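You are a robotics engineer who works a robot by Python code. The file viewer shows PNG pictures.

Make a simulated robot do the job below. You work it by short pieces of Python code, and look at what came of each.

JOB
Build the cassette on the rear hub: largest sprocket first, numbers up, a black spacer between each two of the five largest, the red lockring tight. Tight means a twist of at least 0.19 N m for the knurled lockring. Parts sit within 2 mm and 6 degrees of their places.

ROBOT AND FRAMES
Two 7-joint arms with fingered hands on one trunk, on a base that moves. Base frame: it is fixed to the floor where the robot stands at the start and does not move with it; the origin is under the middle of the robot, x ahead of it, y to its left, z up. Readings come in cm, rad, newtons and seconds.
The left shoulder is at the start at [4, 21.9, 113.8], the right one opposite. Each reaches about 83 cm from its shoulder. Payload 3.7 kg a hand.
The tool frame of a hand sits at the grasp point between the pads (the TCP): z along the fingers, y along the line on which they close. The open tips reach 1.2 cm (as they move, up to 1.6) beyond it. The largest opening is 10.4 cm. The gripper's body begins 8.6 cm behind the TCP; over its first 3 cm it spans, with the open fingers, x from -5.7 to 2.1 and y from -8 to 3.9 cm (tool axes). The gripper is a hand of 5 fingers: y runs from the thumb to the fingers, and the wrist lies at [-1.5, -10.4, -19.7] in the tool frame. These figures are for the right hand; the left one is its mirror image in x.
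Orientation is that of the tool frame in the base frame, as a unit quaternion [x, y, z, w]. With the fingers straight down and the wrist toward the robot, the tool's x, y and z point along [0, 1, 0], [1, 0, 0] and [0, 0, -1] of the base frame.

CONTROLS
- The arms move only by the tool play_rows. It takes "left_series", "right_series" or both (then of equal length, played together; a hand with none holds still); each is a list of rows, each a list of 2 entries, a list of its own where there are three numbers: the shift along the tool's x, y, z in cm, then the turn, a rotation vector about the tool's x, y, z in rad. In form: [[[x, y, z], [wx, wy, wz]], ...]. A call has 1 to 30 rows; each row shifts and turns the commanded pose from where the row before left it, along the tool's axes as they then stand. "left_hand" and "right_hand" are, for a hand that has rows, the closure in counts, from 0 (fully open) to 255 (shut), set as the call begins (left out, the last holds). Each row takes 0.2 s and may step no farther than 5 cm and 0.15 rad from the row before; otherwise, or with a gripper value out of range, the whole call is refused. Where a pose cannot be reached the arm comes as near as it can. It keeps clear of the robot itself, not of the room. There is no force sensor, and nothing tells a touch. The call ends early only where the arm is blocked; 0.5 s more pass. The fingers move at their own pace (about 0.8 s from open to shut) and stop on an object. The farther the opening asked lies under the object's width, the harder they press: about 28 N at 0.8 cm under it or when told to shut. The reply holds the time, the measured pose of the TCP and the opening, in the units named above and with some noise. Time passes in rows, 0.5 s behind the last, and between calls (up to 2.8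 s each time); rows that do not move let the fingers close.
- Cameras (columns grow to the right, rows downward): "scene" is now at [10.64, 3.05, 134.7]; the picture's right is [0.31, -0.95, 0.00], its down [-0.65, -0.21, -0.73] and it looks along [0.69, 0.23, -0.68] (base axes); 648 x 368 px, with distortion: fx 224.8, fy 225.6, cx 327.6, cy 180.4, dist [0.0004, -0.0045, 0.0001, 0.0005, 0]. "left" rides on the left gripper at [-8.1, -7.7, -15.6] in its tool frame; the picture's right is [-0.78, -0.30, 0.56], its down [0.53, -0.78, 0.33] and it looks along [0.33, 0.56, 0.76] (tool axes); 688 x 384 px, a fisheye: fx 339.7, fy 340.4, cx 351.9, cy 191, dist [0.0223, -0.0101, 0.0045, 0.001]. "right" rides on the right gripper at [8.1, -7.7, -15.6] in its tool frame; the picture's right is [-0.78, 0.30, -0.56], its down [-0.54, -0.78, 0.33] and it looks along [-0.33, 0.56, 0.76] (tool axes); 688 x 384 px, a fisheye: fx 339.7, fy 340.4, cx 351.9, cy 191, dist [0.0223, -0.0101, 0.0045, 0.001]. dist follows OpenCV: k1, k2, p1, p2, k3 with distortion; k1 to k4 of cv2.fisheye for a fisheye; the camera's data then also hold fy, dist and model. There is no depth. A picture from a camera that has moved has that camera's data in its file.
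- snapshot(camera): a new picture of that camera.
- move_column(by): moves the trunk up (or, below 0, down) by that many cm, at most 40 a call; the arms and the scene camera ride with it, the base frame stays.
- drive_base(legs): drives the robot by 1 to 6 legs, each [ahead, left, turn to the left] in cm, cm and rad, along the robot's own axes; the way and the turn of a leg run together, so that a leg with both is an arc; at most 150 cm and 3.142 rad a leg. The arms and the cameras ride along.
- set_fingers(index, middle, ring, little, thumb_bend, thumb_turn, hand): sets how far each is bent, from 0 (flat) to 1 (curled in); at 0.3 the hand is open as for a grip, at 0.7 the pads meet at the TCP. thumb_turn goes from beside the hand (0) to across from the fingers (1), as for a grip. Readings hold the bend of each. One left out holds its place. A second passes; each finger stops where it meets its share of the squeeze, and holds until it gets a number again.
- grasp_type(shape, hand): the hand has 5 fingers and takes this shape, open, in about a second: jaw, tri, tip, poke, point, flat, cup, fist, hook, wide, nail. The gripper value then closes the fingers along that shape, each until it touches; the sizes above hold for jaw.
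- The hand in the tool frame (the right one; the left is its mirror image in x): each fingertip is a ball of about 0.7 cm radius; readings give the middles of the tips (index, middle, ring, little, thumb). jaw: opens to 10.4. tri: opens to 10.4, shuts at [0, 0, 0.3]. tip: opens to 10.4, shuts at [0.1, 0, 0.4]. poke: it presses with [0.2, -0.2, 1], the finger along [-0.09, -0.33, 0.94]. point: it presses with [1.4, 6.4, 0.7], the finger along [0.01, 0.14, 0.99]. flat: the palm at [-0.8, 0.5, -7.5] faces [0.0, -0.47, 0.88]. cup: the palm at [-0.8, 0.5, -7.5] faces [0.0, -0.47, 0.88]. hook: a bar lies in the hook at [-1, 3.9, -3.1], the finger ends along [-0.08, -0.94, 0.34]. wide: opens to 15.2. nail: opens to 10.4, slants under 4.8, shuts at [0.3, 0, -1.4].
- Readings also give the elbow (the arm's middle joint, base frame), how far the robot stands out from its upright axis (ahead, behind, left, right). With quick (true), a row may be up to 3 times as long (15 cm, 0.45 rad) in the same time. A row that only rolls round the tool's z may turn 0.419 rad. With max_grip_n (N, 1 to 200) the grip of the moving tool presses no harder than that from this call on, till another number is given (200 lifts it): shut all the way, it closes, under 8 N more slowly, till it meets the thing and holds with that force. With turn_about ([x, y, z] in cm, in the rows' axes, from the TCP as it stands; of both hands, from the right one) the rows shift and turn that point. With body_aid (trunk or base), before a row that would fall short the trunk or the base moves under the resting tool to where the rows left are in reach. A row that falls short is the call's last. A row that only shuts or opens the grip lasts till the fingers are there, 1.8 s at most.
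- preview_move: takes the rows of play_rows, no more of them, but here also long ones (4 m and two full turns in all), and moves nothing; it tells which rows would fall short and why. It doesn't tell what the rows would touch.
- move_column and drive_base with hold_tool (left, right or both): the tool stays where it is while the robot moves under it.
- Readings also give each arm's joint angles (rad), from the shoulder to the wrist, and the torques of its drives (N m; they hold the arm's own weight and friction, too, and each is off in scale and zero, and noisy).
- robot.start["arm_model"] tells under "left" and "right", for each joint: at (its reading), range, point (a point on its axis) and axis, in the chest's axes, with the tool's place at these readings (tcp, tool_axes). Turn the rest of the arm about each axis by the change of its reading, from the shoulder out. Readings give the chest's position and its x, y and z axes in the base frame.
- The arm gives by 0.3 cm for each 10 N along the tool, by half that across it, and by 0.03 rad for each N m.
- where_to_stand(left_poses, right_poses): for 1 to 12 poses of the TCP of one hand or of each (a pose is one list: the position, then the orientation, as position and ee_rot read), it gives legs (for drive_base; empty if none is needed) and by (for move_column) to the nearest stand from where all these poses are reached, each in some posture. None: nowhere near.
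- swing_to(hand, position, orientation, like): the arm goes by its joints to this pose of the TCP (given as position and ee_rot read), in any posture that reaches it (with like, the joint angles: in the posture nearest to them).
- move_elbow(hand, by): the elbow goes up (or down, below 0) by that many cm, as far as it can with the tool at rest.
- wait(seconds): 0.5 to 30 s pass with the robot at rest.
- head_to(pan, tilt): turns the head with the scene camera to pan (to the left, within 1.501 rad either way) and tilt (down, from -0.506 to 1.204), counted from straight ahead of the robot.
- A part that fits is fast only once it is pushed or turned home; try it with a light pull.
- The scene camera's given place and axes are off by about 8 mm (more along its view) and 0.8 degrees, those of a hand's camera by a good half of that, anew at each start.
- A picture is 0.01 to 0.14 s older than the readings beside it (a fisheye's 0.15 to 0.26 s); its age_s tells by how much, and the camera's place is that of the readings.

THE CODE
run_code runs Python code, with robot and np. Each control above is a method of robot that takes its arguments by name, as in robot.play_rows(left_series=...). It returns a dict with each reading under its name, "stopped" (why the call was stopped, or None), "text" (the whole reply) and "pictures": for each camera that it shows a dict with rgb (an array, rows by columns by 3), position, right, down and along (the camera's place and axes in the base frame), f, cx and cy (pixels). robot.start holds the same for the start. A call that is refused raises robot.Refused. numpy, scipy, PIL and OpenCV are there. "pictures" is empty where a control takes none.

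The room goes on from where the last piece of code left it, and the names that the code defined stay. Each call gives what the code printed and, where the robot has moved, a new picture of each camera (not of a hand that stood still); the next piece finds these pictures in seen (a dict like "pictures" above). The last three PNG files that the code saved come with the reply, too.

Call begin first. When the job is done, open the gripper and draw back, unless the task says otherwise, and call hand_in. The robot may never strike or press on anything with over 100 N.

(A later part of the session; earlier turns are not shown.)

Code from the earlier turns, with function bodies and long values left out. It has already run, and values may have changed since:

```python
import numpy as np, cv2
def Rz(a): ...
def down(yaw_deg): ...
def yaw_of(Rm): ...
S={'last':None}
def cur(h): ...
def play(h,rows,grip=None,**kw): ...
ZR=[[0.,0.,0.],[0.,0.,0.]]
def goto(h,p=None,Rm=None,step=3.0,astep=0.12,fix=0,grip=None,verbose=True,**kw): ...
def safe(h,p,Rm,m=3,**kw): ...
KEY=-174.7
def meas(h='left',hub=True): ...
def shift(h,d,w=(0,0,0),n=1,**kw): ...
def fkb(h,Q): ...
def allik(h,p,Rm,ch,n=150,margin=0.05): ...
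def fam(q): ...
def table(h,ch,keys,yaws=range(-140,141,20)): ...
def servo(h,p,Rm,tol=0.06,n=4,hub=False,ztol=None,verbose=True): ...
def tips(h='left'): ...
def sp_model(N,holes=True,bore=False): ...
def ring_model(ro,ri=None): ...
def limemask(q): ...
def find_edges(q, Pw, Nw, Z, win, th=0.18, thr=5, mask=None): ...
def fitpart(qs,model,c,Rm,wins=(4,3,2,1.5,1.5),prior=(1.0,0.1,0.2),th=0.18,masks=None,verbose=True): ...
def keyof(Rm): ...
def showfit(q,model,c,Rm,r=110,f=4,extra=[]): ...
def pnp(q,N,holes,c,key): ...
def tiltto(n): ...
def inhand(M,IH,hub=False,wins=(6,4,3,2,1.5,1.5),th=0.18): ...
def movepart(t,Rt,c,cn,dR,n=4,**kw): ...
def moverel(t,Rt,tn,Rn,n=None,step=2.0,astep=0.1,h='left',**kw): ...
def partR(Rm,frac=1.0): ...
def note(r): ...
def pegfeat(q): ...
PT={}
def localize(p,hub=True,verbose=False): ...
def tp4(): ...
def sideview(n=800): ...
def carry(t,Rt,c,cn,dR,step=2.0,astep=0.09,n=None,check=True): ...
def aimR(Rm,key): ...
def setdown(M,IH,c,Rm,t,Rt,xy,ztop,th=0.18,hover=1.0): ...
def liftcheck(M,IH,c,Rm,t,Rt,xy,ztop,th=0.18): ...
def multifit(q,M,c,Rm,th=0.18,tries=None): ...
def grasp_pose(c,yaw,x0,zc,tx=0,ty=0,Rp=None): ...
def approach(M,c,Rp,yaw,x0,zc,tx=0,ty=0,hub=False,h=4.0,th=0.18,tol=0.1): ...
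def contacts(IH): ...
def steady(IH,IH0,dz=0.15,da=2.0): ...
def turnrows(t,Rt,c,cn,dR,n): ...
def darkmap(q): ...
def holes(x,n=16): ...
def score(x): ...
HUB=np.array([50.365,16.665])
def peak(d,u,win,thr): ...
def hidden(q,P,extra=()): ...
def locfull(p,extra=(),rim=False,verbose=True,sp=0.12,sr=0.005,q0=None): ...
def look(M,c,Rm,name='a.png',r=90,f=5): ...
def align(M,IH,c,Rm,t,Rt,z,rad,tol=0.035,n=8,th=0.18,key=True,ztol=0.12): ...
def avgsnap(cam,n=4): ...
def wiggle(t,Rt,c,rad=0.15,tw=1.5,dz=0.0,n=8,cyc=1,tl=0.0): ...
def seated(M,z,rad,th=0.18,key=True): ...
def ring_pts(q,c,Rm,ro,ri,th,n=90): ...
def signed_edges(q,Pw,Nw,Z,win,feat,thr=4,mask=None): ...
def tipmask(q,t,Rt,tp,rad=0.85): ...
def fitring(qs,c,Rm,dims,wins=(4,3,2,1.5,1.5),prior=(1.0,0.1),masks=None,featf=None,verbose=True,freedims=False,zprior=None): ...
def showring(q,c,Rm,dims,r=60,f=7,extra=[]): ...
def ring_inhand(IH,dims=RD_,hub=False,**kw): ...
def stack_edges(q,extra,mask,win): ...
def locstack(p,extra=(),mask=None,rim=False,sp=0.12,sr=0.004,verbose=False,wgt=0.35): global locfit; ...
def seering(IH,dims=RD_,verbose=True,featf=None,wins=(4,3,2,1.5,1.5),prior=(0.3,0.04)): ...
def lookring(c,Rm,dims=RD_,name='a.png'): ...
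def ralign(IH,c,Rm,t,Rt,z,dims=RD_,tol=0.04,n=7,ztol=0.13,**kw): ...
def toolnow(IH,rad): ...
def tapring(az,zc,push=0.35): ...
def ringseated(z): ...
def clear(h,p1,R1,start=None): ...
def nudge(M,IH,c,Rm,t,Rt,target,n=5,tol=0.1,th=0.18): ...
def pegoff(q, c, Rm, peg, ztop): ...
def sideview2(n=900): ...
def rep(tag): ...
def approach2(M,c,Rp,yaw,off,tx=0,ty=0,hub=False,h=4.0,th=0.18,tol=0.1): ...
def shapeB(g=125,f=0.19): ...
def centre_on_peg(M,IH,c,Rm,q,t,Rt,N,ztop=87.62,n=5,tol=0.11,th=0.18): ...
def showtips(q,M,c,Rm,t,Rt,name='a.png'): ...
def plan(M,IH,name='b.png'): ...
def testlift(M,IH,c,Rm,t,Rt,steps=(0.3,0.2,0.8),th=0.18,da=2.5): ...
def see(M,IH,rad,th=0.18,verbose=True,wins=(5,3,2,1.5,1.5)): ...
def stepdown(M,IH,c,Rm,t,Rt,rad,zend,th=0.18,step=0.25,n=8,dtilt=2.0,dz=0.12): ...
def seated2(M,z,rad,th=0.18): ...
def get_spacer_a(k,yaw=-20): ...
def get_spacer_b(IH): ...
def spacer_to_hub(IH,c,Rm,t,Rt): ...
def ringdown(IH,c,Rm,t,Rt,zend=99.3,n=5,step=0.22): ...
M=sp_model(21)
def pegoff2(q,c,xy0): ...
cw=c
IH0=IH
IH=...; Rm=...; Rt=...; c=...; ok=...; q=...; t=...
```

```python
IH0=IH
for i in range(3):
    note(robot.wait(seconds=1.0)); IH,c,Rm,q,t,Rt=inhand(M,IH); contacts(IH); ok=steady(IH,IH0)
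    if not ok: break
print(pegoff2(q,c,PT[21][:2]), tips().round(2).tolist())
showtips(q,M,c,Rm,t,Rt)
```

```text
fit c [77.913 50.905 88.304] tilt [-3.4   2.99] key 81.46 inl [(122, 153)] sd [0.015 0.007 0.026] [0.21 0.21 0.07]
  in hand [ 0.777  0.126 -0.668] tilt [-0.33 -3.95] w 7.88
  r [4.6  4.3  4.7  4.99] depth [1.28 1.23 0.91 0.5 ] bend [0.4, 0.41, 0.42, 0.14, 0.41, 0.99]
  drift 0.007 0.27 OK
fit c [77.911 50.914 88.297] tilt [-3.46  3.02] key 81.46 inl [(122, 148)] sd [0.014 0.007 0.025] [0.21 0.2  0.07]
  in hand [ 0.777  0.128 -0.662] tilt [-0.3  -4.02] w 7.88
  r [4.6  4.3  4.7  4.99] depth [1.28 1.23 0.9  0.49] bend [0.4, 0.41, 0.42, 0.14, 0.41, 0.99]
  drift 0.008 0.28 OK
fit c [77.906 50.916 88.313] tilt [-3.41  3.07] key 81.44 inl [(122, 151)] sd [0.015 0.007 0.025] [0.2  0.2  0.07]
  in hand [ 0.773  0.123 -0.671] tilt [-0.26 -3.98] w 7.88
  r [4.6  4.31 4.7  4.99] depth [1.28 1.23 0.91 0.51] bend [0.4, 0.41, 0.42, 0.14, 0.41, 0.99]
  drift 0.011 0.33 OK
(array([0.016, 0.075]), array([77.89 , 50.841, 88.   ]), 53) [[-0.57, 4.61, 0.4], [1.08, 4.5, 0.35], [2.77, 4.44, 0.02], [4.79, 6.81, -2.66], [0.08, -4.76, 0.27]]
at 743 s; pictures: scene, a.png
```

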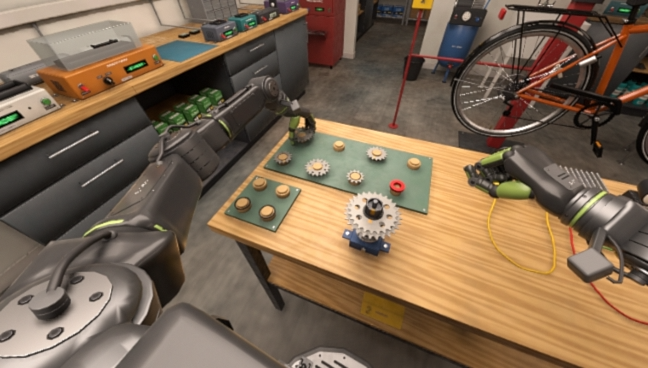

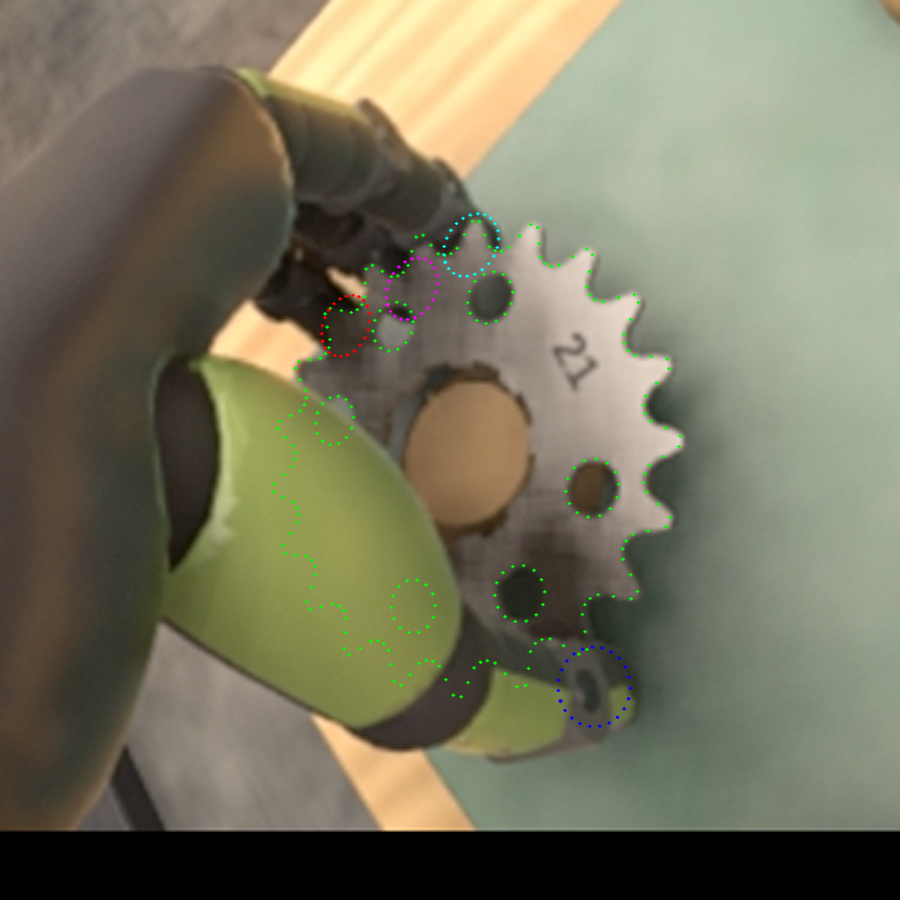

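```python
IH0=IH
carry(t,Rt,c,c+[-1,-1,3.5],np.eye(3),step=1.0); IH,c,Rm,q,t,Rt=inhand(M,IH); ok=steady(IH,IH0,dz=0.25)
if ok:
    carry(t,Rt,c,np.r_[PT[28][:2],91.5],down(74)@Rt.T); IH,c,Rm,q,t,Rt=inhand(M,IH); ok=steady(IH,IH0,dz=0.25); contacts(IH)
def setdown2(M,IH,c,Rm,t,Rt,xy,zlow,th=0.18,hover=88.7):
    for i in range(5):
        e=np.r_[xy,hover]-c
        if np.linalg.norm(e[:2])<0.09 and abs(e[2])<0.25: break
        carry(t,Rt,c,np.r_[xy,hover],np.eye(3),step=1.0); IH,c,Rm,q,t,Rt=inhand(M,IH,th=th)
    for i in range(3):
        carry(t,Rt,c,np.r_[xy,zlow],np.eye(3),step=0.4); IH,c,Rm,q,t,Rt=inhand(M,IH,th=th)
        if c[2]<zlow+0.1: break
    return IH,c,Rm,q,t,Rt
if ok:
    IH,c,Rm,q,t,Rt=setdown2(M,IH,c,Rm,t,Rt,PT[28][:2],87.8); contacts(IH); print(pegoff2(q,c,PT[28][:2]))
print(S['last']['left_joint angles'], yaw_of(Rt))
showtips(q,M,c,Rm,t,Rt)
```

```text
fit c [76.761 49.814 91.574] tilt [-3.38  3.58] key 81.21 inl [(104, 144)] sd [0.016 0.008 0.027] [0.22 0.2  0.07]
  in hand [ 0.797  0.134 -0.632] tilt [ 0.11 -4.28] w 7.88
  drift 0.046 0.49 OK
fit c [79.479 36.811 91.755] tilt [-1.79 -4.15] key 169.64 inl [(105, 142)] sd [0.008 0.017 0.028] [0.22 0.24 0.07]
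  in hand [ 0.784  0.122 -0.657] tilt [ 0.43 -4.09] w 7.86
  drift 0.018 0.71 OK
  r [4.6  4.31 4.7  4.99] depth [1.3  1.34 0.88 0.49] bend [0.4, 0.41, 0.42, 0.14, 0.41, 0.99]
fit c [79.124 36.845 88.703] tilt [-1.75 -3.96] key 169.76 inl [(120, 158)] sd [0.007 0.013 0.022] [0.17 0.2  0.08]
  in hand [ 0.774  0.103 -0.686] tilt [ 0.42 -3.85] w 7.86
fit c [79.041 37.098 87.844] tilt [-1.65 -3.99] key 169.78 inl [(114, 154)] sd [0.007 0.014 0.024] [0.18 0.22 0.08]
  in hand [ 0.776  0.107 -0.695] tilt [ 0.35 -3.84] w 7.86
  r [4.62 4.33 4.72 4.97] depth [1.31 1.36 0.9  0.55] bend [0.4, 0.41, 0.42, 0.14, 0.41, 0.99]
(array([-0.129,  0.228]), array([79.17, 36.87, 88.  ]), 49)
[1.365, 0.194, -1.236, 0.548, 0.564, -1.574, 1.62] 74.10739254991154
at 752 s; pictures: scene, left, a.png
```

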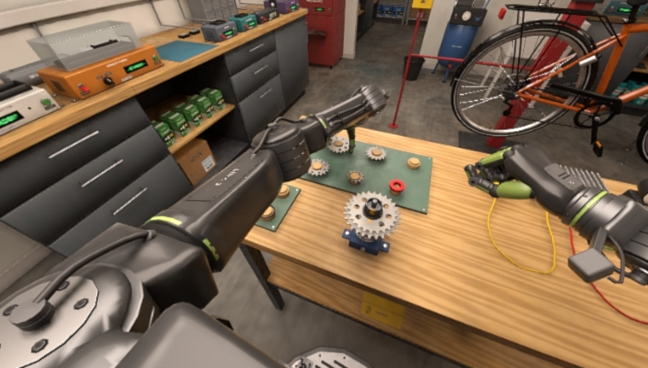

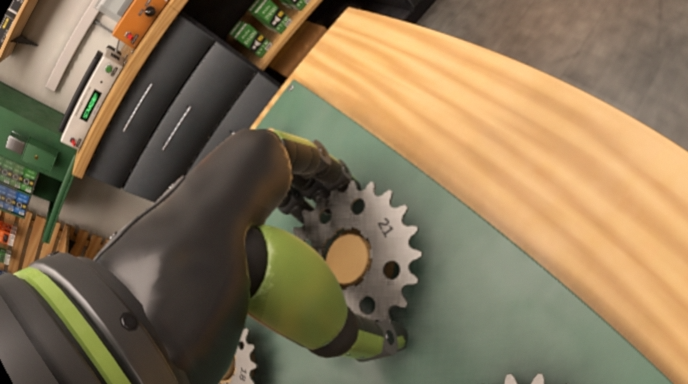

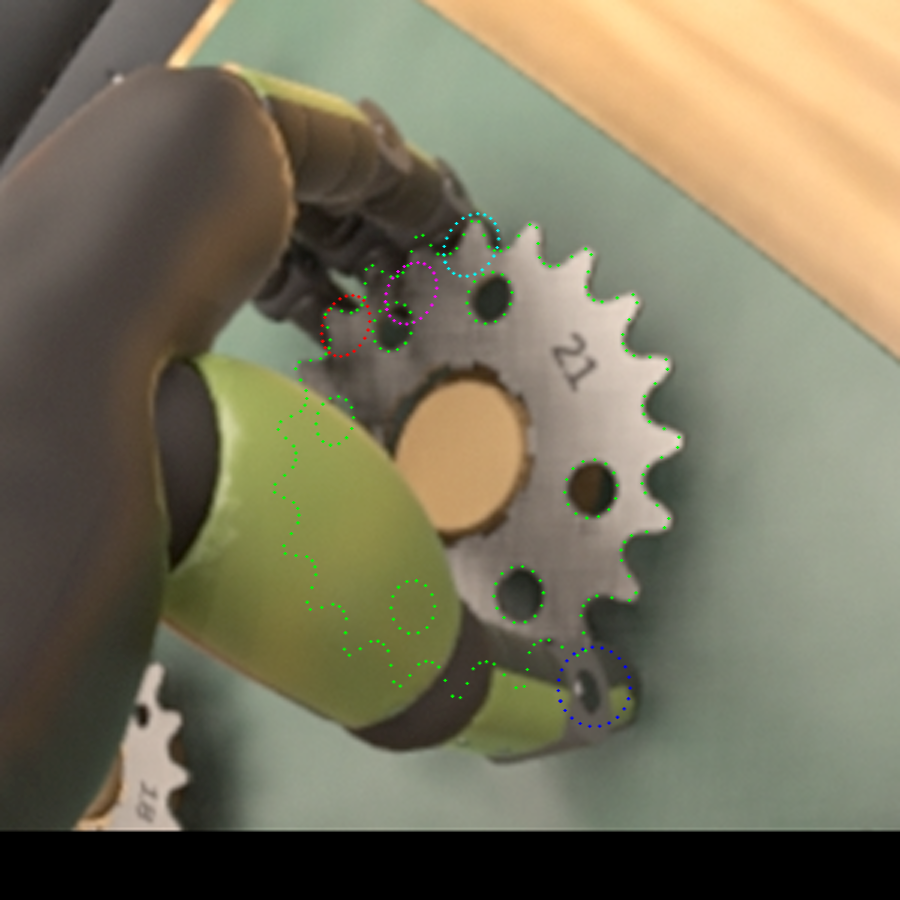

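```python
note(robot.set_fingers(index=0.28,middle=0.28,ring=0.28,hand='left')); note(robot.wait(seconds=1.0))
play('left',[ZR]*4,82)
(t,Rt),_,q=meas('left',False); c,Rm=multifit(q,M,np.r_[PT[28][:2],87.62],Rz(np.radians(keyof(Rm))))
if np.linalg.norm(Rm[:2,2])<0.03 and abs(c[2]-87.62)<0.2:
    p,Rc=cur('left'); goto('left',p+[-0.3,0,5],Rc,step=1.2,verbose=False)
    note(robot.grasp_type(shape='tri',hand='left')); play('left',[ZR]*4,100,max_grip_n=30); play('left',[ZR]*4,0); print(tips().round(2).tolist())
    Rm=Rz(np.radians(keyof(Rm))); c[2]=87.62
    def thumb_gullet_yaws(N,key,x0=0,r=5.0):
        y=key-5.2+180/N-180-np.degrees(np.arctan2(x0,r))+360/N*np.arange(-40,40); return y[(y>-130)&(y<85)].round(1)
    ys=thumb_gullet_yaws(21,keyof(Rm)); print(ys); yaw=ys[np.abs(ys+36).argmin()]
    safe('left',[78.5,36.9,92.5],down(15),m=0.3)
    safe('left',[78.5,37.2,92],down(yaw),m=0.3)
    IH,c,Rm,q,t,Rt=approach2(M,c,Rm,yaw,[0,0.0,0.0],2.0,0); contacts(IH); print(tips().round(2).tolist())
showtips(q,M,c,Rm,t,Rt); plan(M,IH)
```

```text
fit c [79.105 37.077 87.603] tilt [-0.17  0.24] key 169.95 inl [(121, 154)] sd [0.007 0.014 0.023] [0.15 0.21 0.08]
[[-0.91, 5.83, 0.29], [0.85, 5.91, 0.4], [2.42, -0.7, -5.5], [3.6, -0.82, -6.08], [-0.02, -5.9, 0.16]]
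[-126.7 -109.5  -92.4  -75.3  -58.1  -41.   -23.8   -6.7   10.5   27.6   44.7   61.9   79. ]
left at [78.45 37.28 92.51] err [-0.05  0.38  0.01] [-0.     0.003  0.005] q [ 1.353  0.663 -1.216  1.218  0.873 -1.251  0.813] w 9.62
left at [78.59 36.96 92.07] err [ 0.09 -0.24  0.07] [-0.002  0.004 -0.001] q [ 1.34   0.604 -1.049  0.808  1.538 -1.18  -0.644] w 9.62
approach 0 part [79.156 37.037 87.579] 169.9 in hand [ 0.002  0.025 -0.015] [-0.4  2. ]
  r [5.88 5.96 2.62 5.92] depth [ 0.    0.12 -5.53  0.29] bend [0.31, 0.3, 0.95, 0.96, 0.34, 0.97]
[[-0.91, 5.83, 0.29], [0.85, 5.91, 0.4], [2.42, -0.7, -5.5], [3.6, -0.82, -6.08], [-0.02, -5.9, 0.16]]
at 775 s; pictures: scene, left, a.png, b.png
```

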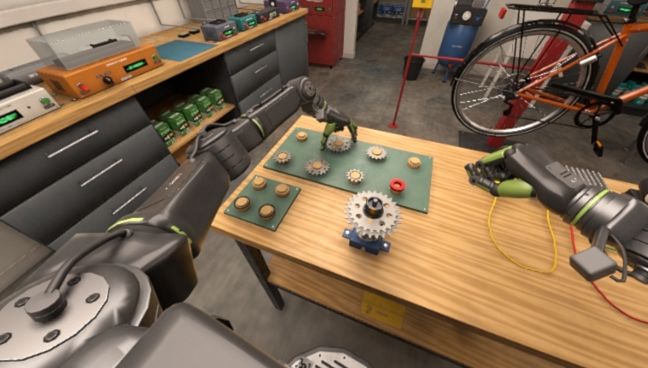

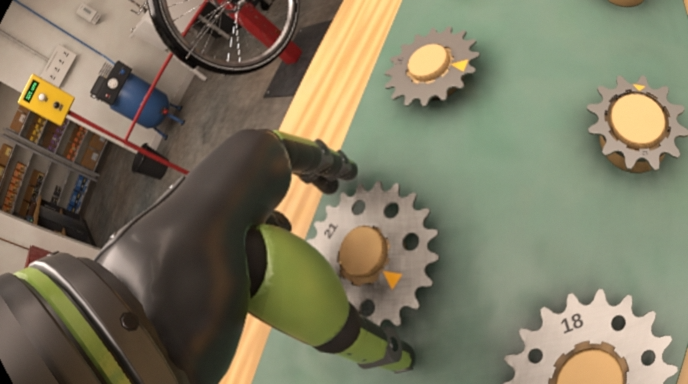

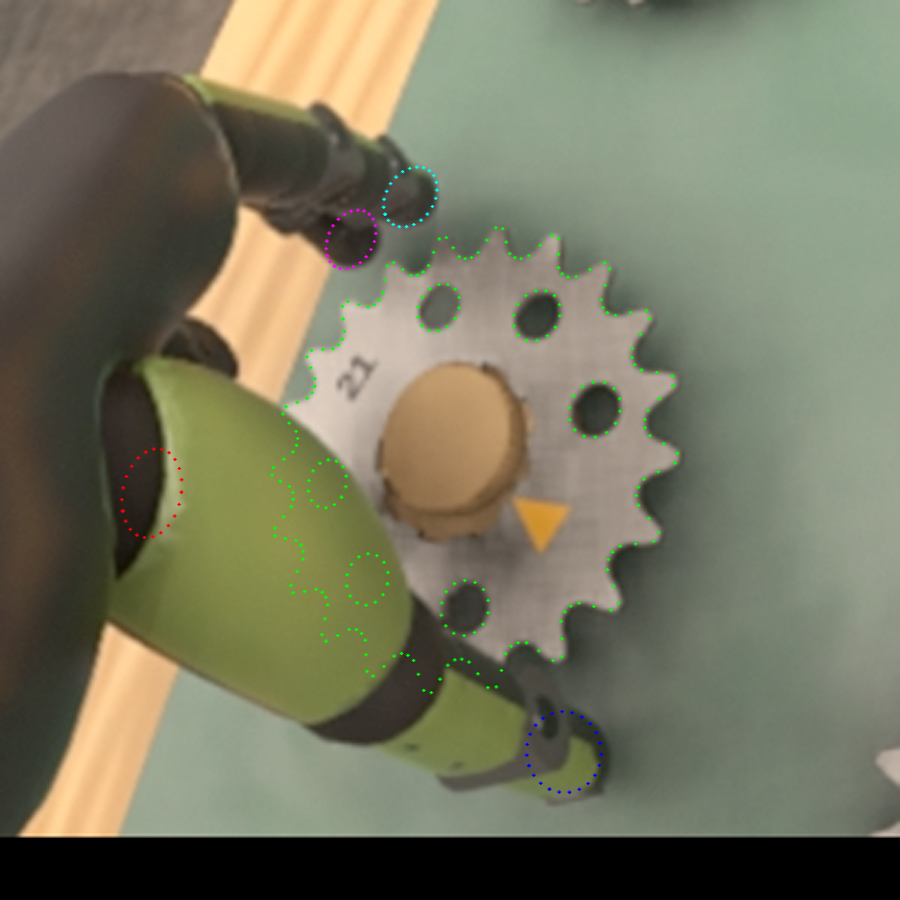

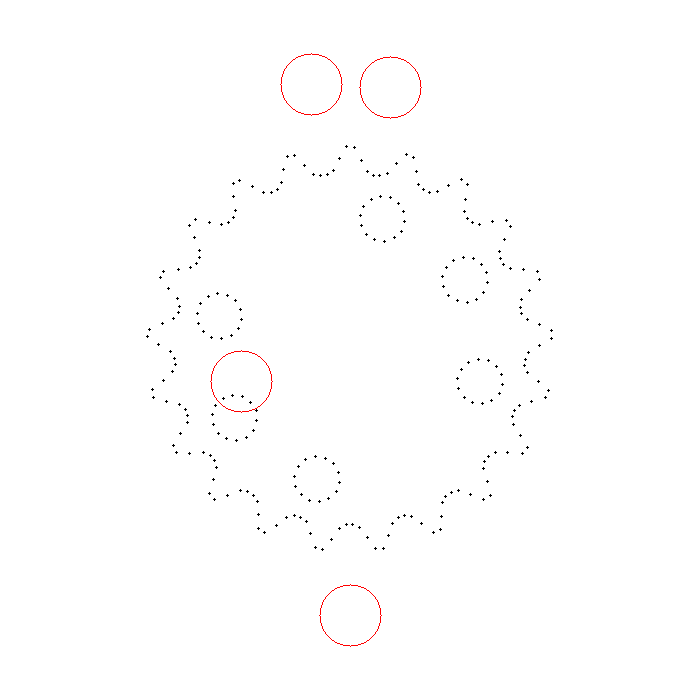

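```python
play('left',[ZR]*8,80,max_grip_n=6)
for i in range(3):
    IH,c,Rm,q,t,Rt=inhand(M,IH); contacts(IH); print(tips()[[0,1,4]].round(2).tolist()); note(robot.wait(seconds=0.8))
print(pegoff2(q,c,PT[28][:2]))
showtips(q,M,c,Rm,t,Rt); plan(M,IH)
```

```text
fit c [79.269 37.009 87.643] tilt [-1.06 -1.62] key 169.66 inl [(132, 163)] sd [0.016 0.004 0.025] [0.2  0.14 0.07]
  in hand [ 0.084  0.154 -0.157] tilt [-2.5  2.2] w 8.12
  r [4.87 4.79 2.85 4.91] depth [ 0.26  0.3  -6.34  0.5 ] bend [0.38, 0.37, 1.0, 1.0, 0.4, 0.99]
[[-0.88, 4.91, 0.42], [0.9, 4.86, 0.38], [0.01, -4.77, 0.25]]
fit c [79.275 37.004 87.631] tilt [-1.11 -1.49] key 169.65 inl [(129, 164)] sd [0.017 0.004 0.027] [0.21 0.15 0.07]
  in hand [ 0.088  0.158 -0.144] tilt [-2.44  2.09] w 8.12
  r [4.87 4.78 2.84 4.91] depth [ 0.26  0.3  -6.43  0.48] bend [0.38, 0.37, 1.0, 1.0, 0.4, 0.99]
[[-0.88, 4.91, 0.42], [0.9, 4.86, 0.38], [0.01, -4.77, 0.25]]
fit c [79.261 37.008 87.656] tilt [-1.   -1.62] key 169.62 inl [(130, 163)] sd [0.016 0.004 0.025] [0.2  0.14 0.07]
  in hand [ 0.081  0.146 -0.17 ] tilt [-2.46  2.25] w 8.12
  r [4.88 4.8  2.85 4.9 ] depth [ 0.27  0.31 -6.4   0.52] bend [0.38, 0.37, 1.0, 1.0, 0.4, 0.99]
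[[-0.88, 4.91, 0.42], [0.9, 4.86, 0.38], [0.01, -4.77, 0.25]]
(array([0.114, 0.153]), array([79.147, 36.854, 88.   ]), 72)
at 782 s; pictures: scene, left, a.png, b.png
```

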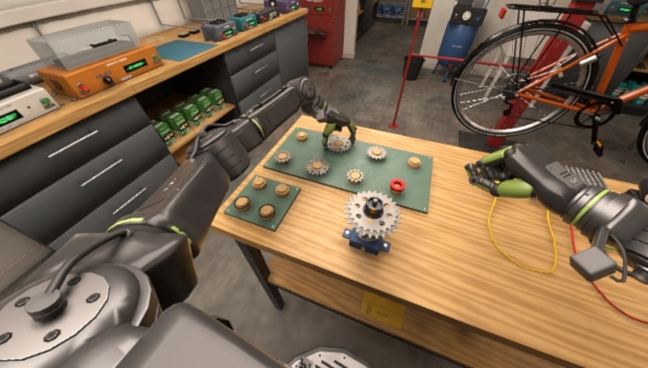

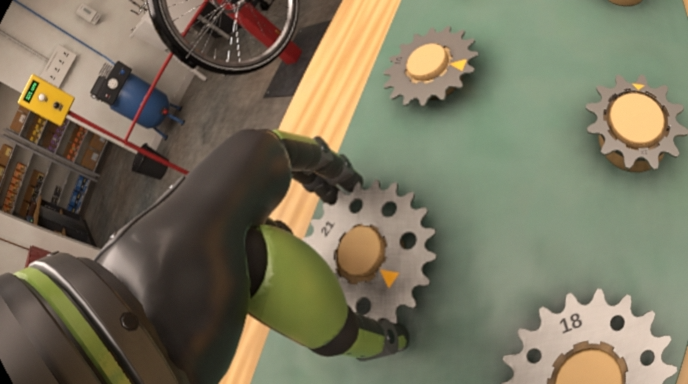

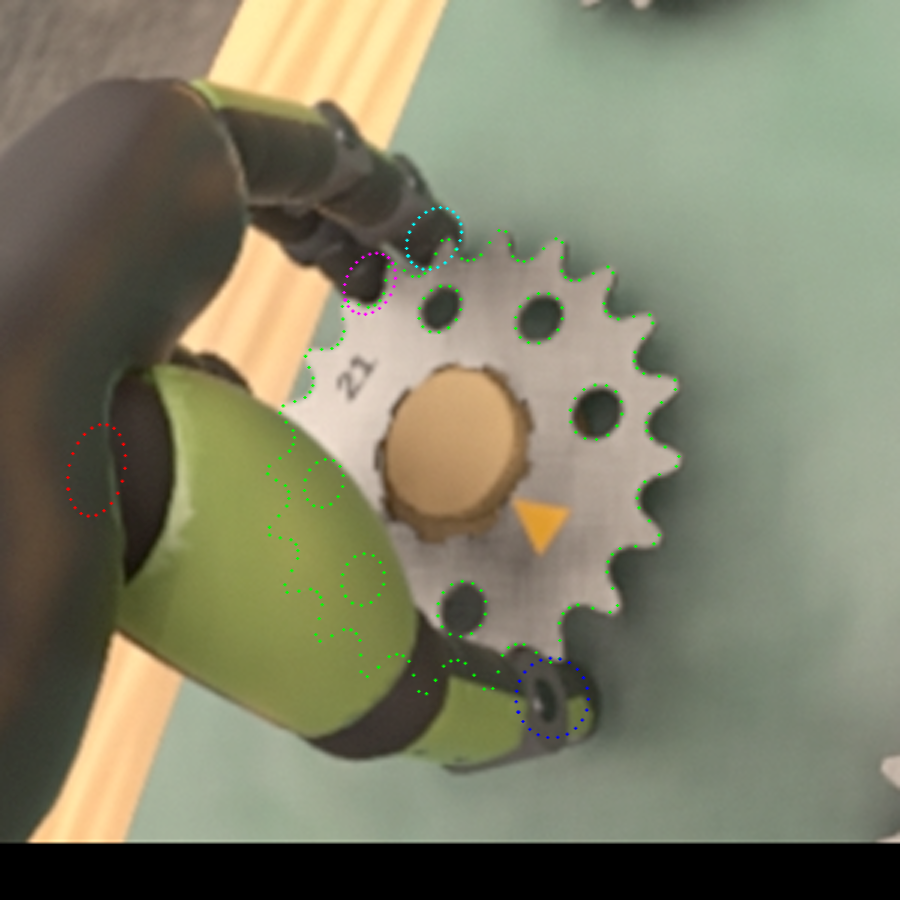

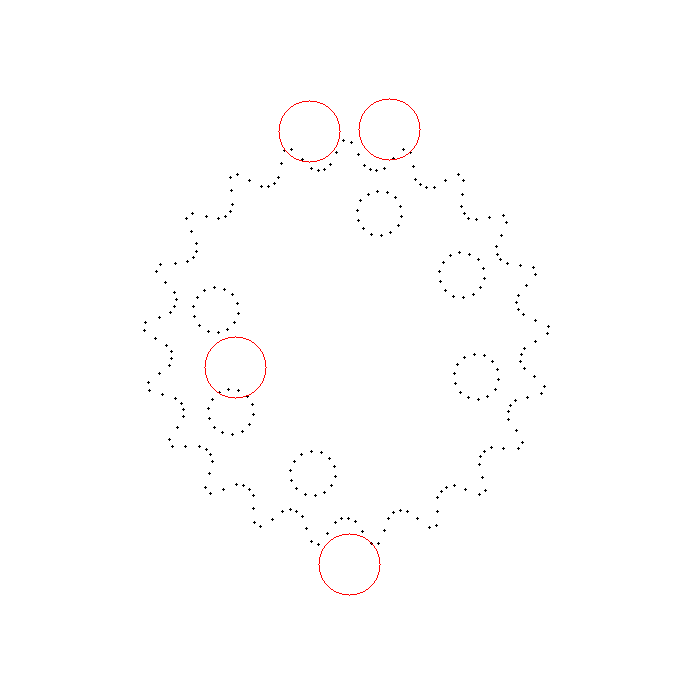

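```python
def centre2(M,IH,c,Rm,q,t,Rt,xy,n=3,tol=0.12,th=0.18):
    for i in range(n):
        po,pg,k=pegoff2(q,c,xy); print('plate-peg',po,k)
        if np.linalg.norm(po)<tol or k<20 or np.linalg.norm(po)>0.5: break
        shift('left',np.r_[-po*0.9,0],n=1); IH,c,Rm,q,t,Rt=inhand(M,IH,th=th); contacts(IH)
    return IH,c,Rm,q,t,Rt
IH,c,Rm,q,t,Rt=centre2(M,IH,c,Rm,q,t,Rt,PT[28][:2])
ok,IH,c,Rm,q,t,Rt=testlift(M,IH,c,Rm,t,Rt,steps=(0.3,0.22,0.3),da=3.5)
if ok:
    IH0=IH
    for i in range(3):
        note(robot.wait(seconds=1.5)); IH,c,Rm,q,t,Rt=inhand(M,IH); contacts(IH); ok=steady(IH,IH0)
        if not ok: break
showtips(q,M,c,Rm,t,Rt)
```

```text
plate-peg [0.114 0.153] 72
fit c [79.204 36.918 87.724] tilt [-1.95 -2.52] key 169.63 inl [(136, 164)] sd [0.016 0.004 0.025] [0.2  0.14 0.07]
  in hand [ 0.074  0.143 -0.171] tilt [-3.62  2.12] w 8.12
  r [4.88 4.8  2.98 4.89] depth [ 0.26  0.34 -6.35  0.51] bend [0.38, 0.37, 1.0, 1.0, 0.4, 0.99]
plate-peg [0.038 0.062] 72
fit c [79.086 36.775 87.985] tilt [-1.77 -2.65] key 169.73 inl [(131, 163)] sd [0.015 0.004 0.022] [0.19 0.13 0.07]
  in hand [ 0.066  0.126 -0.206] tilt [-3.68  2.35] w 8.12
  r [4.9  4.82 2.99 4.87] depth [ 0.28  0.35 -6.31  0.56] bend [0.38, 0.37, 1.0, 1.0, 0.4, 0.99]
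  drift 0.039 0.25 OK
fit c [79.208 36.896 88.205] tilt [-1.79 -1.96] key 169.59 inl [(125, 160)] sd [0.015 0.004 0.024] [0.24 0.15 0.08]
  in hand [ 0.091  0.122 -0.16 ] tilt [-3.12  1.87] w 8.12
  r [4.86 4.82 2.9  4.88] depth [ 0.24  0.34 -6.39  0.47] bend [0.38, 0.37, 1.0, 1.0, 0.4, 0.99]
  drift 0.029 0.56 OK
fit c [79.203 36.818 88.528] tilt [-1.87 -1.9 ] key 169.5 inl [(126, 160)] sd [0.014 0.004 0.022] [0.23 0.15 0.09]
  in hand [ 0.084  0.125 -0.169] tilt [-3.23  1.82] w 8.13
  r [4.86 4.82 2.91 4.88] depth [ 0.26  0.35 -6.37  0.48] bend [0.38, 0.37, 1.0, 1.0, 0.4, 0.99]
  drift 0.021 0.52 OK
fit c [79.205 36.814 88.529] tilt [-1.86 -1.8 ] key 169.5 inl [(125, 159)] sd [0.014 0.004 0.022] [0.23 0.15 0.09]
  in hand [ 0.086  0.125 -0.164] tilt [-3.15  1.76] w 8.13
  r [4.86 4.81 2.9  4.88] depth [ 0.26  0.35 -6.38  0.47] bend [0.38, 0.37, 1.0, 1.0, 0.4, 0.99]
  drift 0.005 0.1 OK
fit c [79.208 36.816 88.519] tilt [-1.87 -1.77] key 169.49 inl [(128, 159)] sd [0.014 0.004 0.022] [0.23 0.15 0.09]
  in hand [ 0.087  0.128 -0.155] tilt [-3.14  1.74] w 8.13
  r [4.86 4.81 2.9  4.88] depth [ 0.25  0.34 -6.39  0.46] bend [0.38, 0.37, 1.0, 1.0, 0.4, 0.99]
  drift 0.014 0.12 OK
fit c [79.207 36.812 88.53 ] tilt [-1.91 -1.92] key 169.51 inl [(125, 161)] sd [0.014 0.004 0.023] [0.25 0.16 0.09]
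  in hand [ 0.087  0.126 -0.163] tilt [-3.27  1.8 ] w 8.13
  r [4.86 4.81 2.91 4.88] depth [ 0.25  0.35 -6.38  0.47] bend [0.38, 0.37, 1.0, 1.0, 0.4, 0.99]
  drift 0.007 0.04 OK
at 791 s; pictures: scene, left, a.png
```

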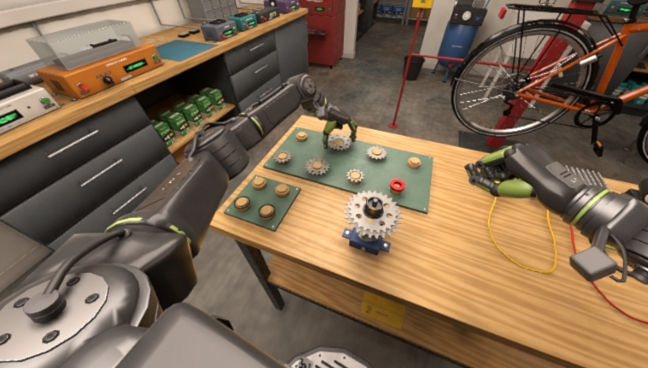

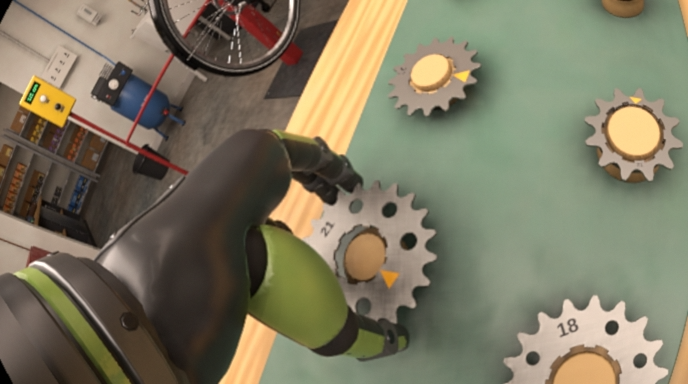

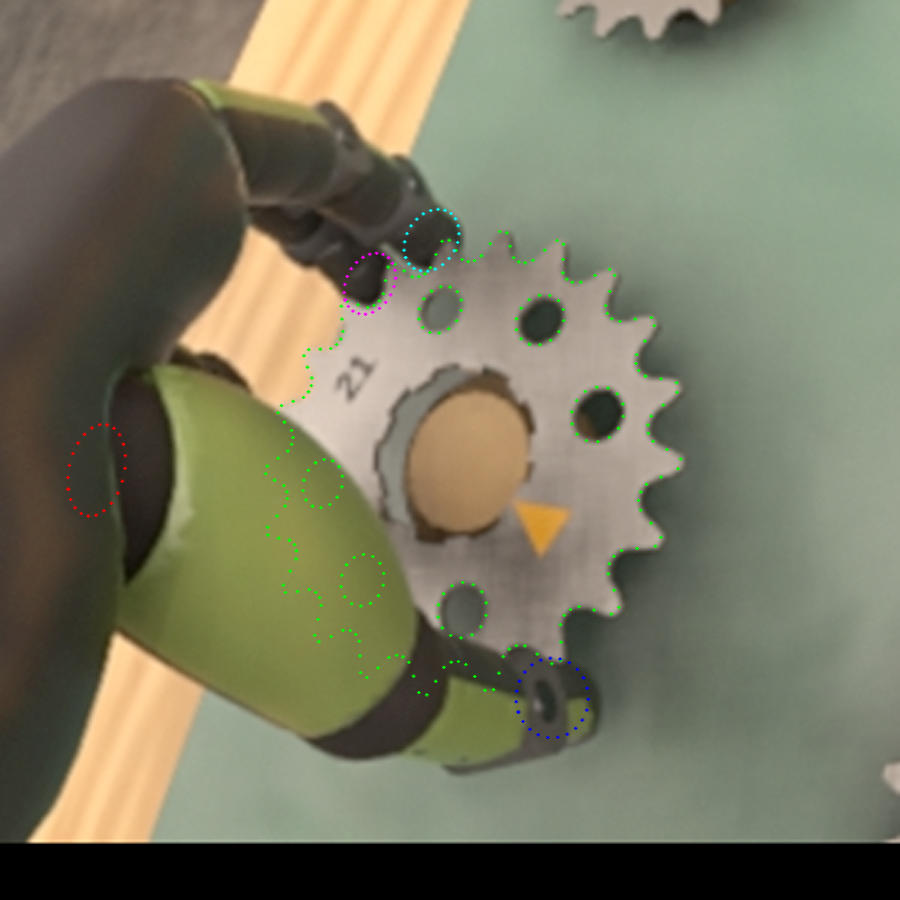

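```python
def to_hub(M,IH,c,Rm,t,Rt,rad,th=0.18,zal=99.95,via=(62,24,104)):
    IH0=IH
    carry(t,Rt,c,c+[-2,-1.5*np.sign(c[1]-HUB[1]),4.5],partR(Rm),step=1.5); IH1,c,Rm,q,t,Rt=inhand(M,IH,th=th)
    assert steady(IH1,IH0,dz=0.3,da=3)
    carry(t,Rt,c,via,aimR(Rm,KEY),step=2.0); IH1,c,Rm,q,t,Rt=inhand(M,IH,th=th)
    assert steady(IH1,IH0,dz=0.35,da=4)
    c=t+Rt@IH0[0]; Rm=Rt@IH0[1]
    carry(t,Rt,c,np.r_[HUB,102.3],aimR(Rm,KEY),step=2.0)
    IH,c,Rm,t,Rt=see(M,IH0,rad,th)
    assert steady(IH,IH0,dz=0.35,da=3)
    carry(t,Rt,c,np.r_[HUB,100.9],aimR(Rm,KEY),step=0.7); IH,c,Rm,t,Rt=see(M,IH0,rad,th)
    assert steady(IH,IH0,dz=0.35,da=3)
    carry(t,Rt,c,np.r_[HUB,zal+0.3],aimR(Rm,KEY),step=0.7); IH,c,Rm,t,Rt=see(M,IH0,rad,th)
    assert steady(IH,IH0,dz=0.35,da=3)
    IH,c,Rm,t,Rt=align(M,IH,c,Rm,t,Rt,zal,rad,tol=0.04,n=7,th=th)
    return IH,c,Rm,t,Rt
IHg=IH
IH,c,Rm,t,Rt=to_hub(M,IH,c,Rm,t,Rt,4.6)
look(M,c,Rm); contacts(IH)
```

```text
fit c [77.35  35.092 92.967] tilt [-0.41 -0.61] key 169.48 inl [(114, 159)] sd [0.018 0.005 0.029] [0.26 0.19 0.08]
  in hand [ 0.111  0.156 -0.12 ] tilt [-3.94  1.78] w 8.12
  drift 0.057 0.68 OK
fit c [ 62.025  24.005 104.067] tilt [-0.25  0.03] key -174.64 inl [(97, 154)] sd [0.016 0.005 0.026] [0.23 0.18 0.08]
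  in hand [ 0.12   0.156 -0.119] tilt [-3.84  1.4 ] w 8.12
  drift 0.062 0.71 OK
off [-0.124  0.038] z 102.42 tilt [-0.5 -0.3] dkey 0.3 | in hand [ 0.07  0.12 -0.18] [-4.3  1.5] inl [125, 173]
  drift 0.023 1.1 OK
off [ 0.035 -0.119] z 101.00 tilt [-0.  -0.9] dkey -0.4 | in hand [ 0.05  0.1  -0.28] [-4.6  2.1] inl [102, 172]
  drift 0.13 1.36 OK
off [-0.098  0.062] z 100.10 tilt [ 0.2 -0.2] dkey 0.3 | in hand [ 0.06  0.12 -0.25] [-4.9  2.2] inl [118, 178]
  drift 0.096 1.73 OK
off [-0.054  0.064] z 100.03 tilt [-0.   0.4] dkey 0.2 | in hand [ 0.04  0.07 -0.29] [-4.4  1.8] inl [105, 204]
off [ 0.044 -0.042] z 99.87 tilt [-0.1  0.4] dkey 0.3 | in hand [ 0.07  0.13 -0.17] [-4.5  1.6] inl [116, 200]
off [ 0.167 -0.085] z 99.85 tilt [0.  0.4] dkey 0.3 | in hand [ 0.07  0.12 -0.19] [-4.5  1.8] inl [110, 187]
off [-0.043  0.004] z 100.02 tilt [-0.2  0.5] dkey 0.1 | in hand [ 0.06  0.11 -0.19] [-4.5  1.6] inl [107, 205]
off [-0.132  0.045] z 100.05 tilt [-0.2  0.3] dkey 0.1 | in hand [ 0.06  0.1  -0.22] [-4.6  1.7] inl [101, 200]
off [0.015 0.103] z 99.97 tilt [-0.1  0.4] dkey 0.2 | in hand [ 0.06  0.11 -0.2 ] [-4.5  1.7] inl [115, 194]
off [0.068 0.032] z 99.92 tilt [-0.2  0.4] dkey 0.2 | in hand [ 0.07  0.12 -0.19] [-4.6  1.7] inl [118, 194]
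  r [4.86 4.82 3.06 4.88] depth [ 0.27  0.41 -6.28  0.49] bend [0.38, 0.38, 1.0, 1.0, 0.4, 0.99]
at 802 s; pictures: scene, left, a.png
```

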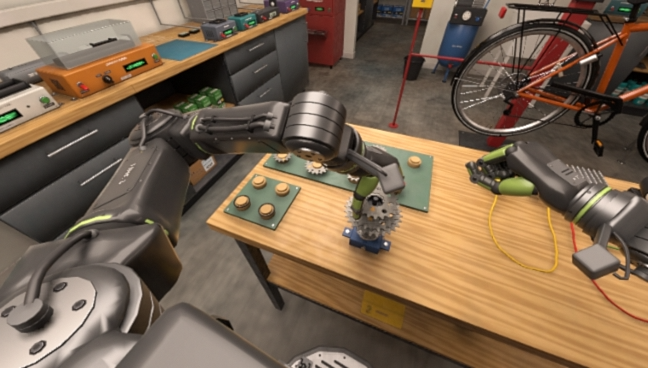

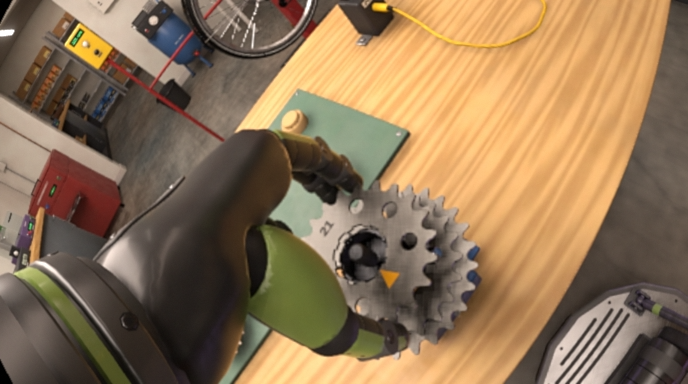

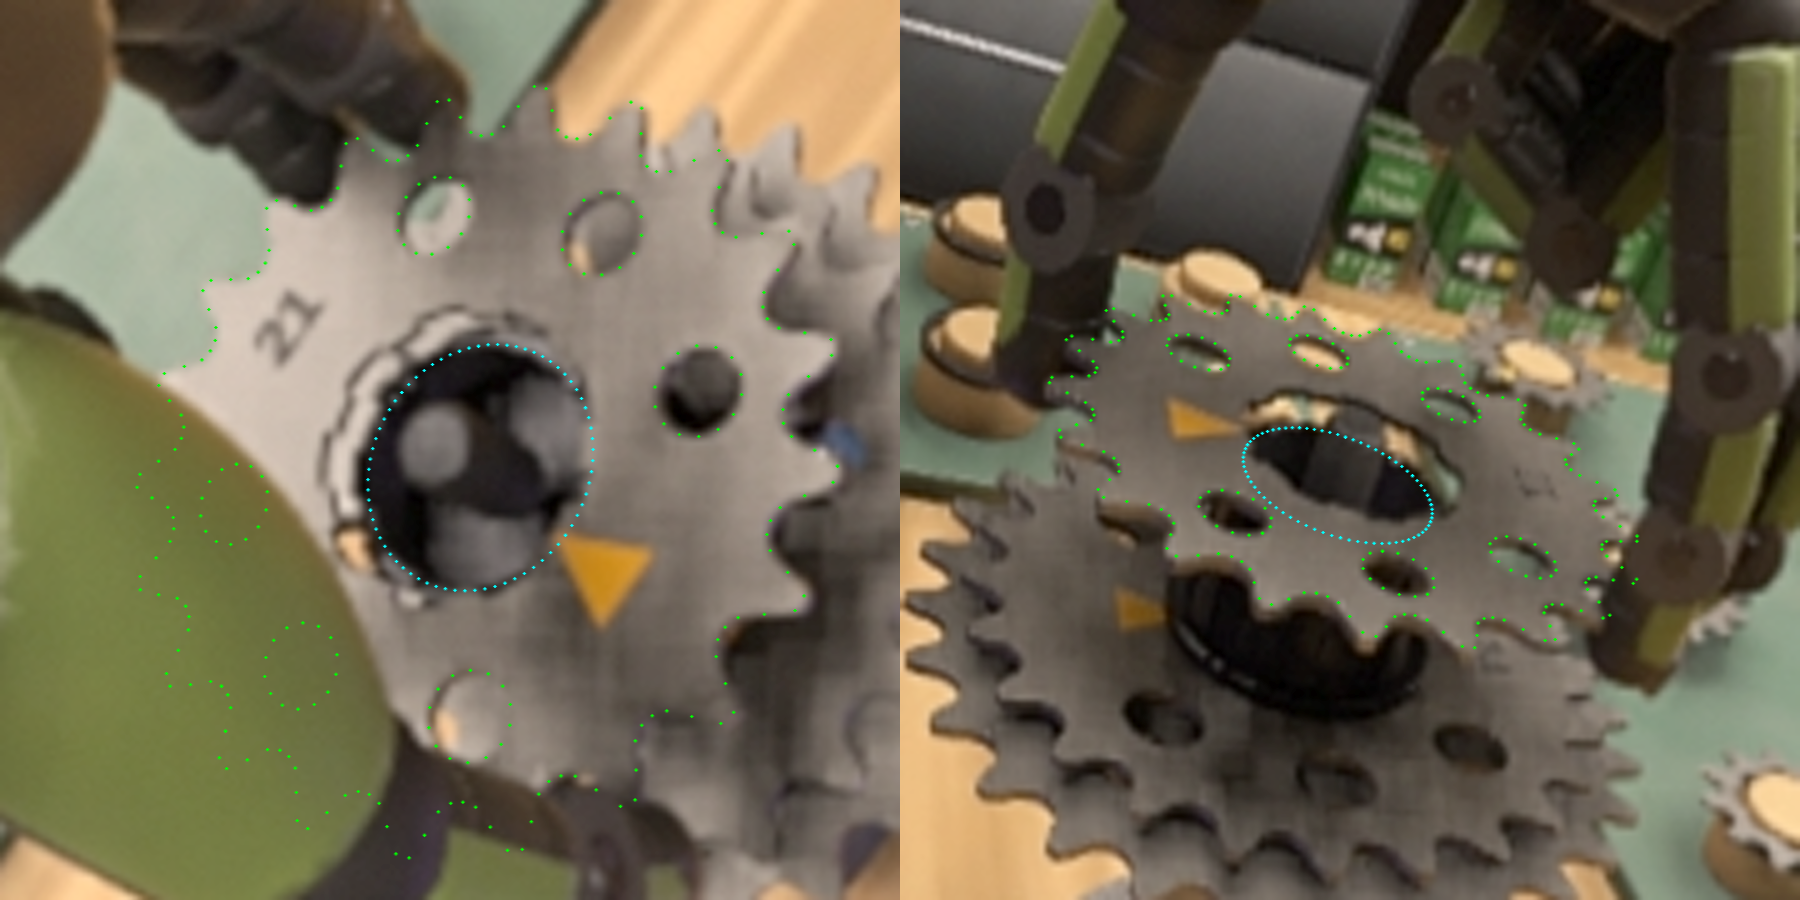

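```python
ok,IH,c,Rm,t,Rt=stepdown(M,IH,c,Rm,t,Rt,4.6,99.0,step=0.2,n=6,dz=0.22,dtilt=2.2)
look(M,c,Rm); contacts(IH)
```

```text
off [ 0.056 -0.035] z 99.89 tilt [-0.1  0.3] dkey 0.2 | in hand [ 0.06  0.11 -0.24] [-4.6  2. ] inl [116, 200]
off [-0.003 -0.024] z 99.58 tilt [-0.3  0.2] dkey -0.1 | in hand [ 0.06  0.11 -0.25] [-4.8  1.6] inl [107, 207]
off [-0.022  0.01 ] z 99.42 tilt [-0.5 -0.3] dkey 0.1 | in hand [ 0.06  0.11 -0.29] [-5.3  1.6] inl [99, 205]
off [-0.023  0.021] z 99.22 tilt [-0.6 -0.6] dkey 0.1 | in hand [ 0.06  0.11 -0.29] [-5.6  1.7] inl [98, 195]
off [-0.023 -0.017] z 99.01 tilt [-0.8 -0.7] dkey 0.1 | in hand [ 0.05  0.08 -0.33] [-5.7  1.6] inl [101, 180]
off [0.024 0.032] z 98.63 tilt [-0.9 -1. ] dkey 0.1 | in hand [ 0.06  0.1  -0.28] [-6.2  1.6] inl [112, 184]
  r [4.89 4.84 3.22 4.85] depth [ 0.34  0.53 -6.11  0.56] bend [0.38, 0.38, 1.0, 1.0, 0.4, 0.99]
at 806 s; pictures: scene, left, a.png
```

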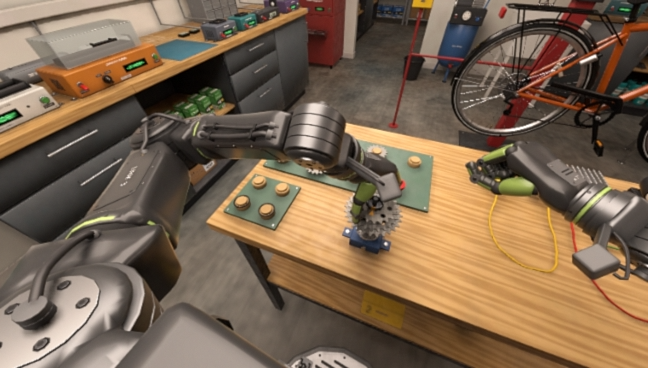

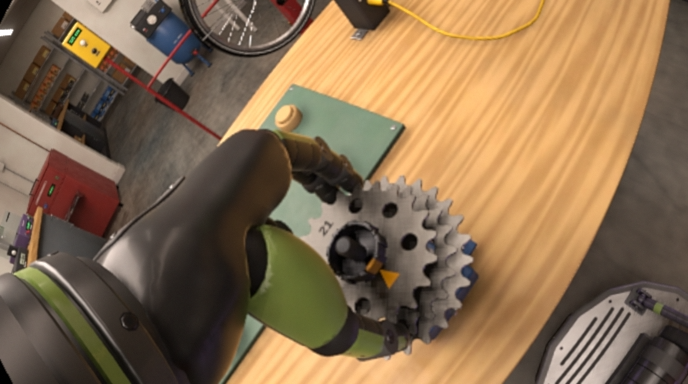

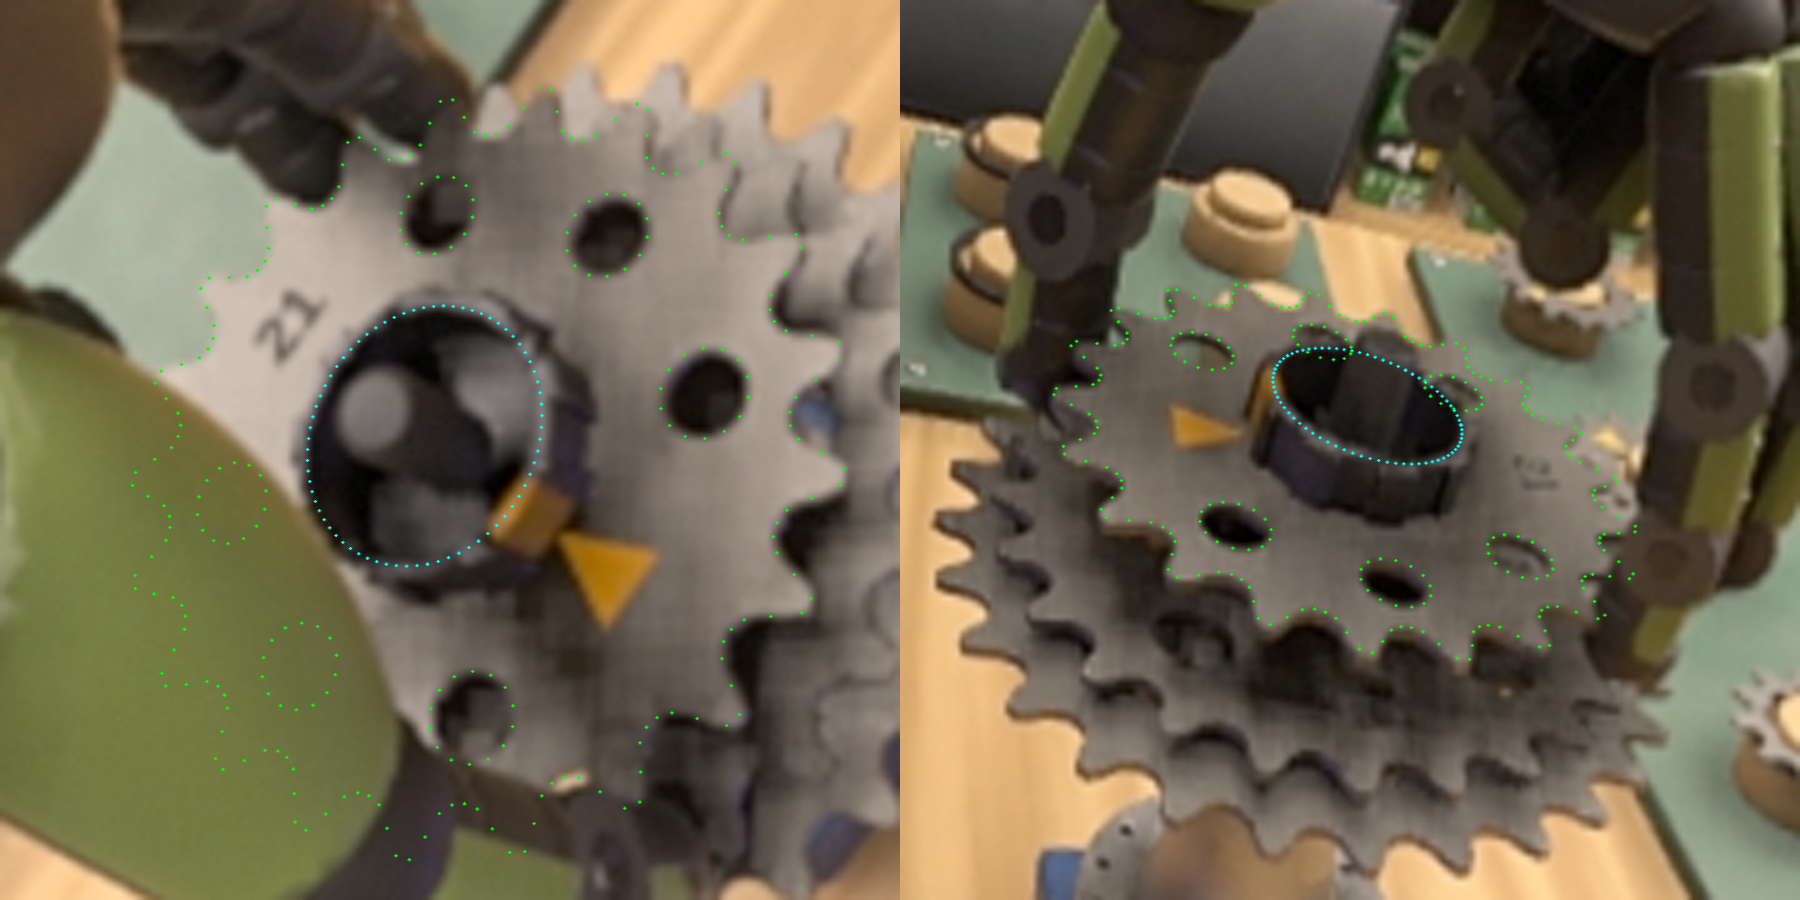

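```python
play('left',[ZR]*5,0)
p,Rc=cur('left'); goto('left',p+[0,0,4],Rc,step=1.5,verbose=False)
c,Rm=seated2(M,97.38,4.55); print('off',c[:2]-HUB); look(M,c,Rm)
```

```text
fit c [50.396 16.702 97.45 ] tilt [-0.17  0.03] key -174.34 inl [(119, 192), (174, 215)] sd [0.004 0.004 0.005] [0.09 0.1  0.06]
off [0.031 0.037]
at 809 s; pictures: scene, left, a.png
```

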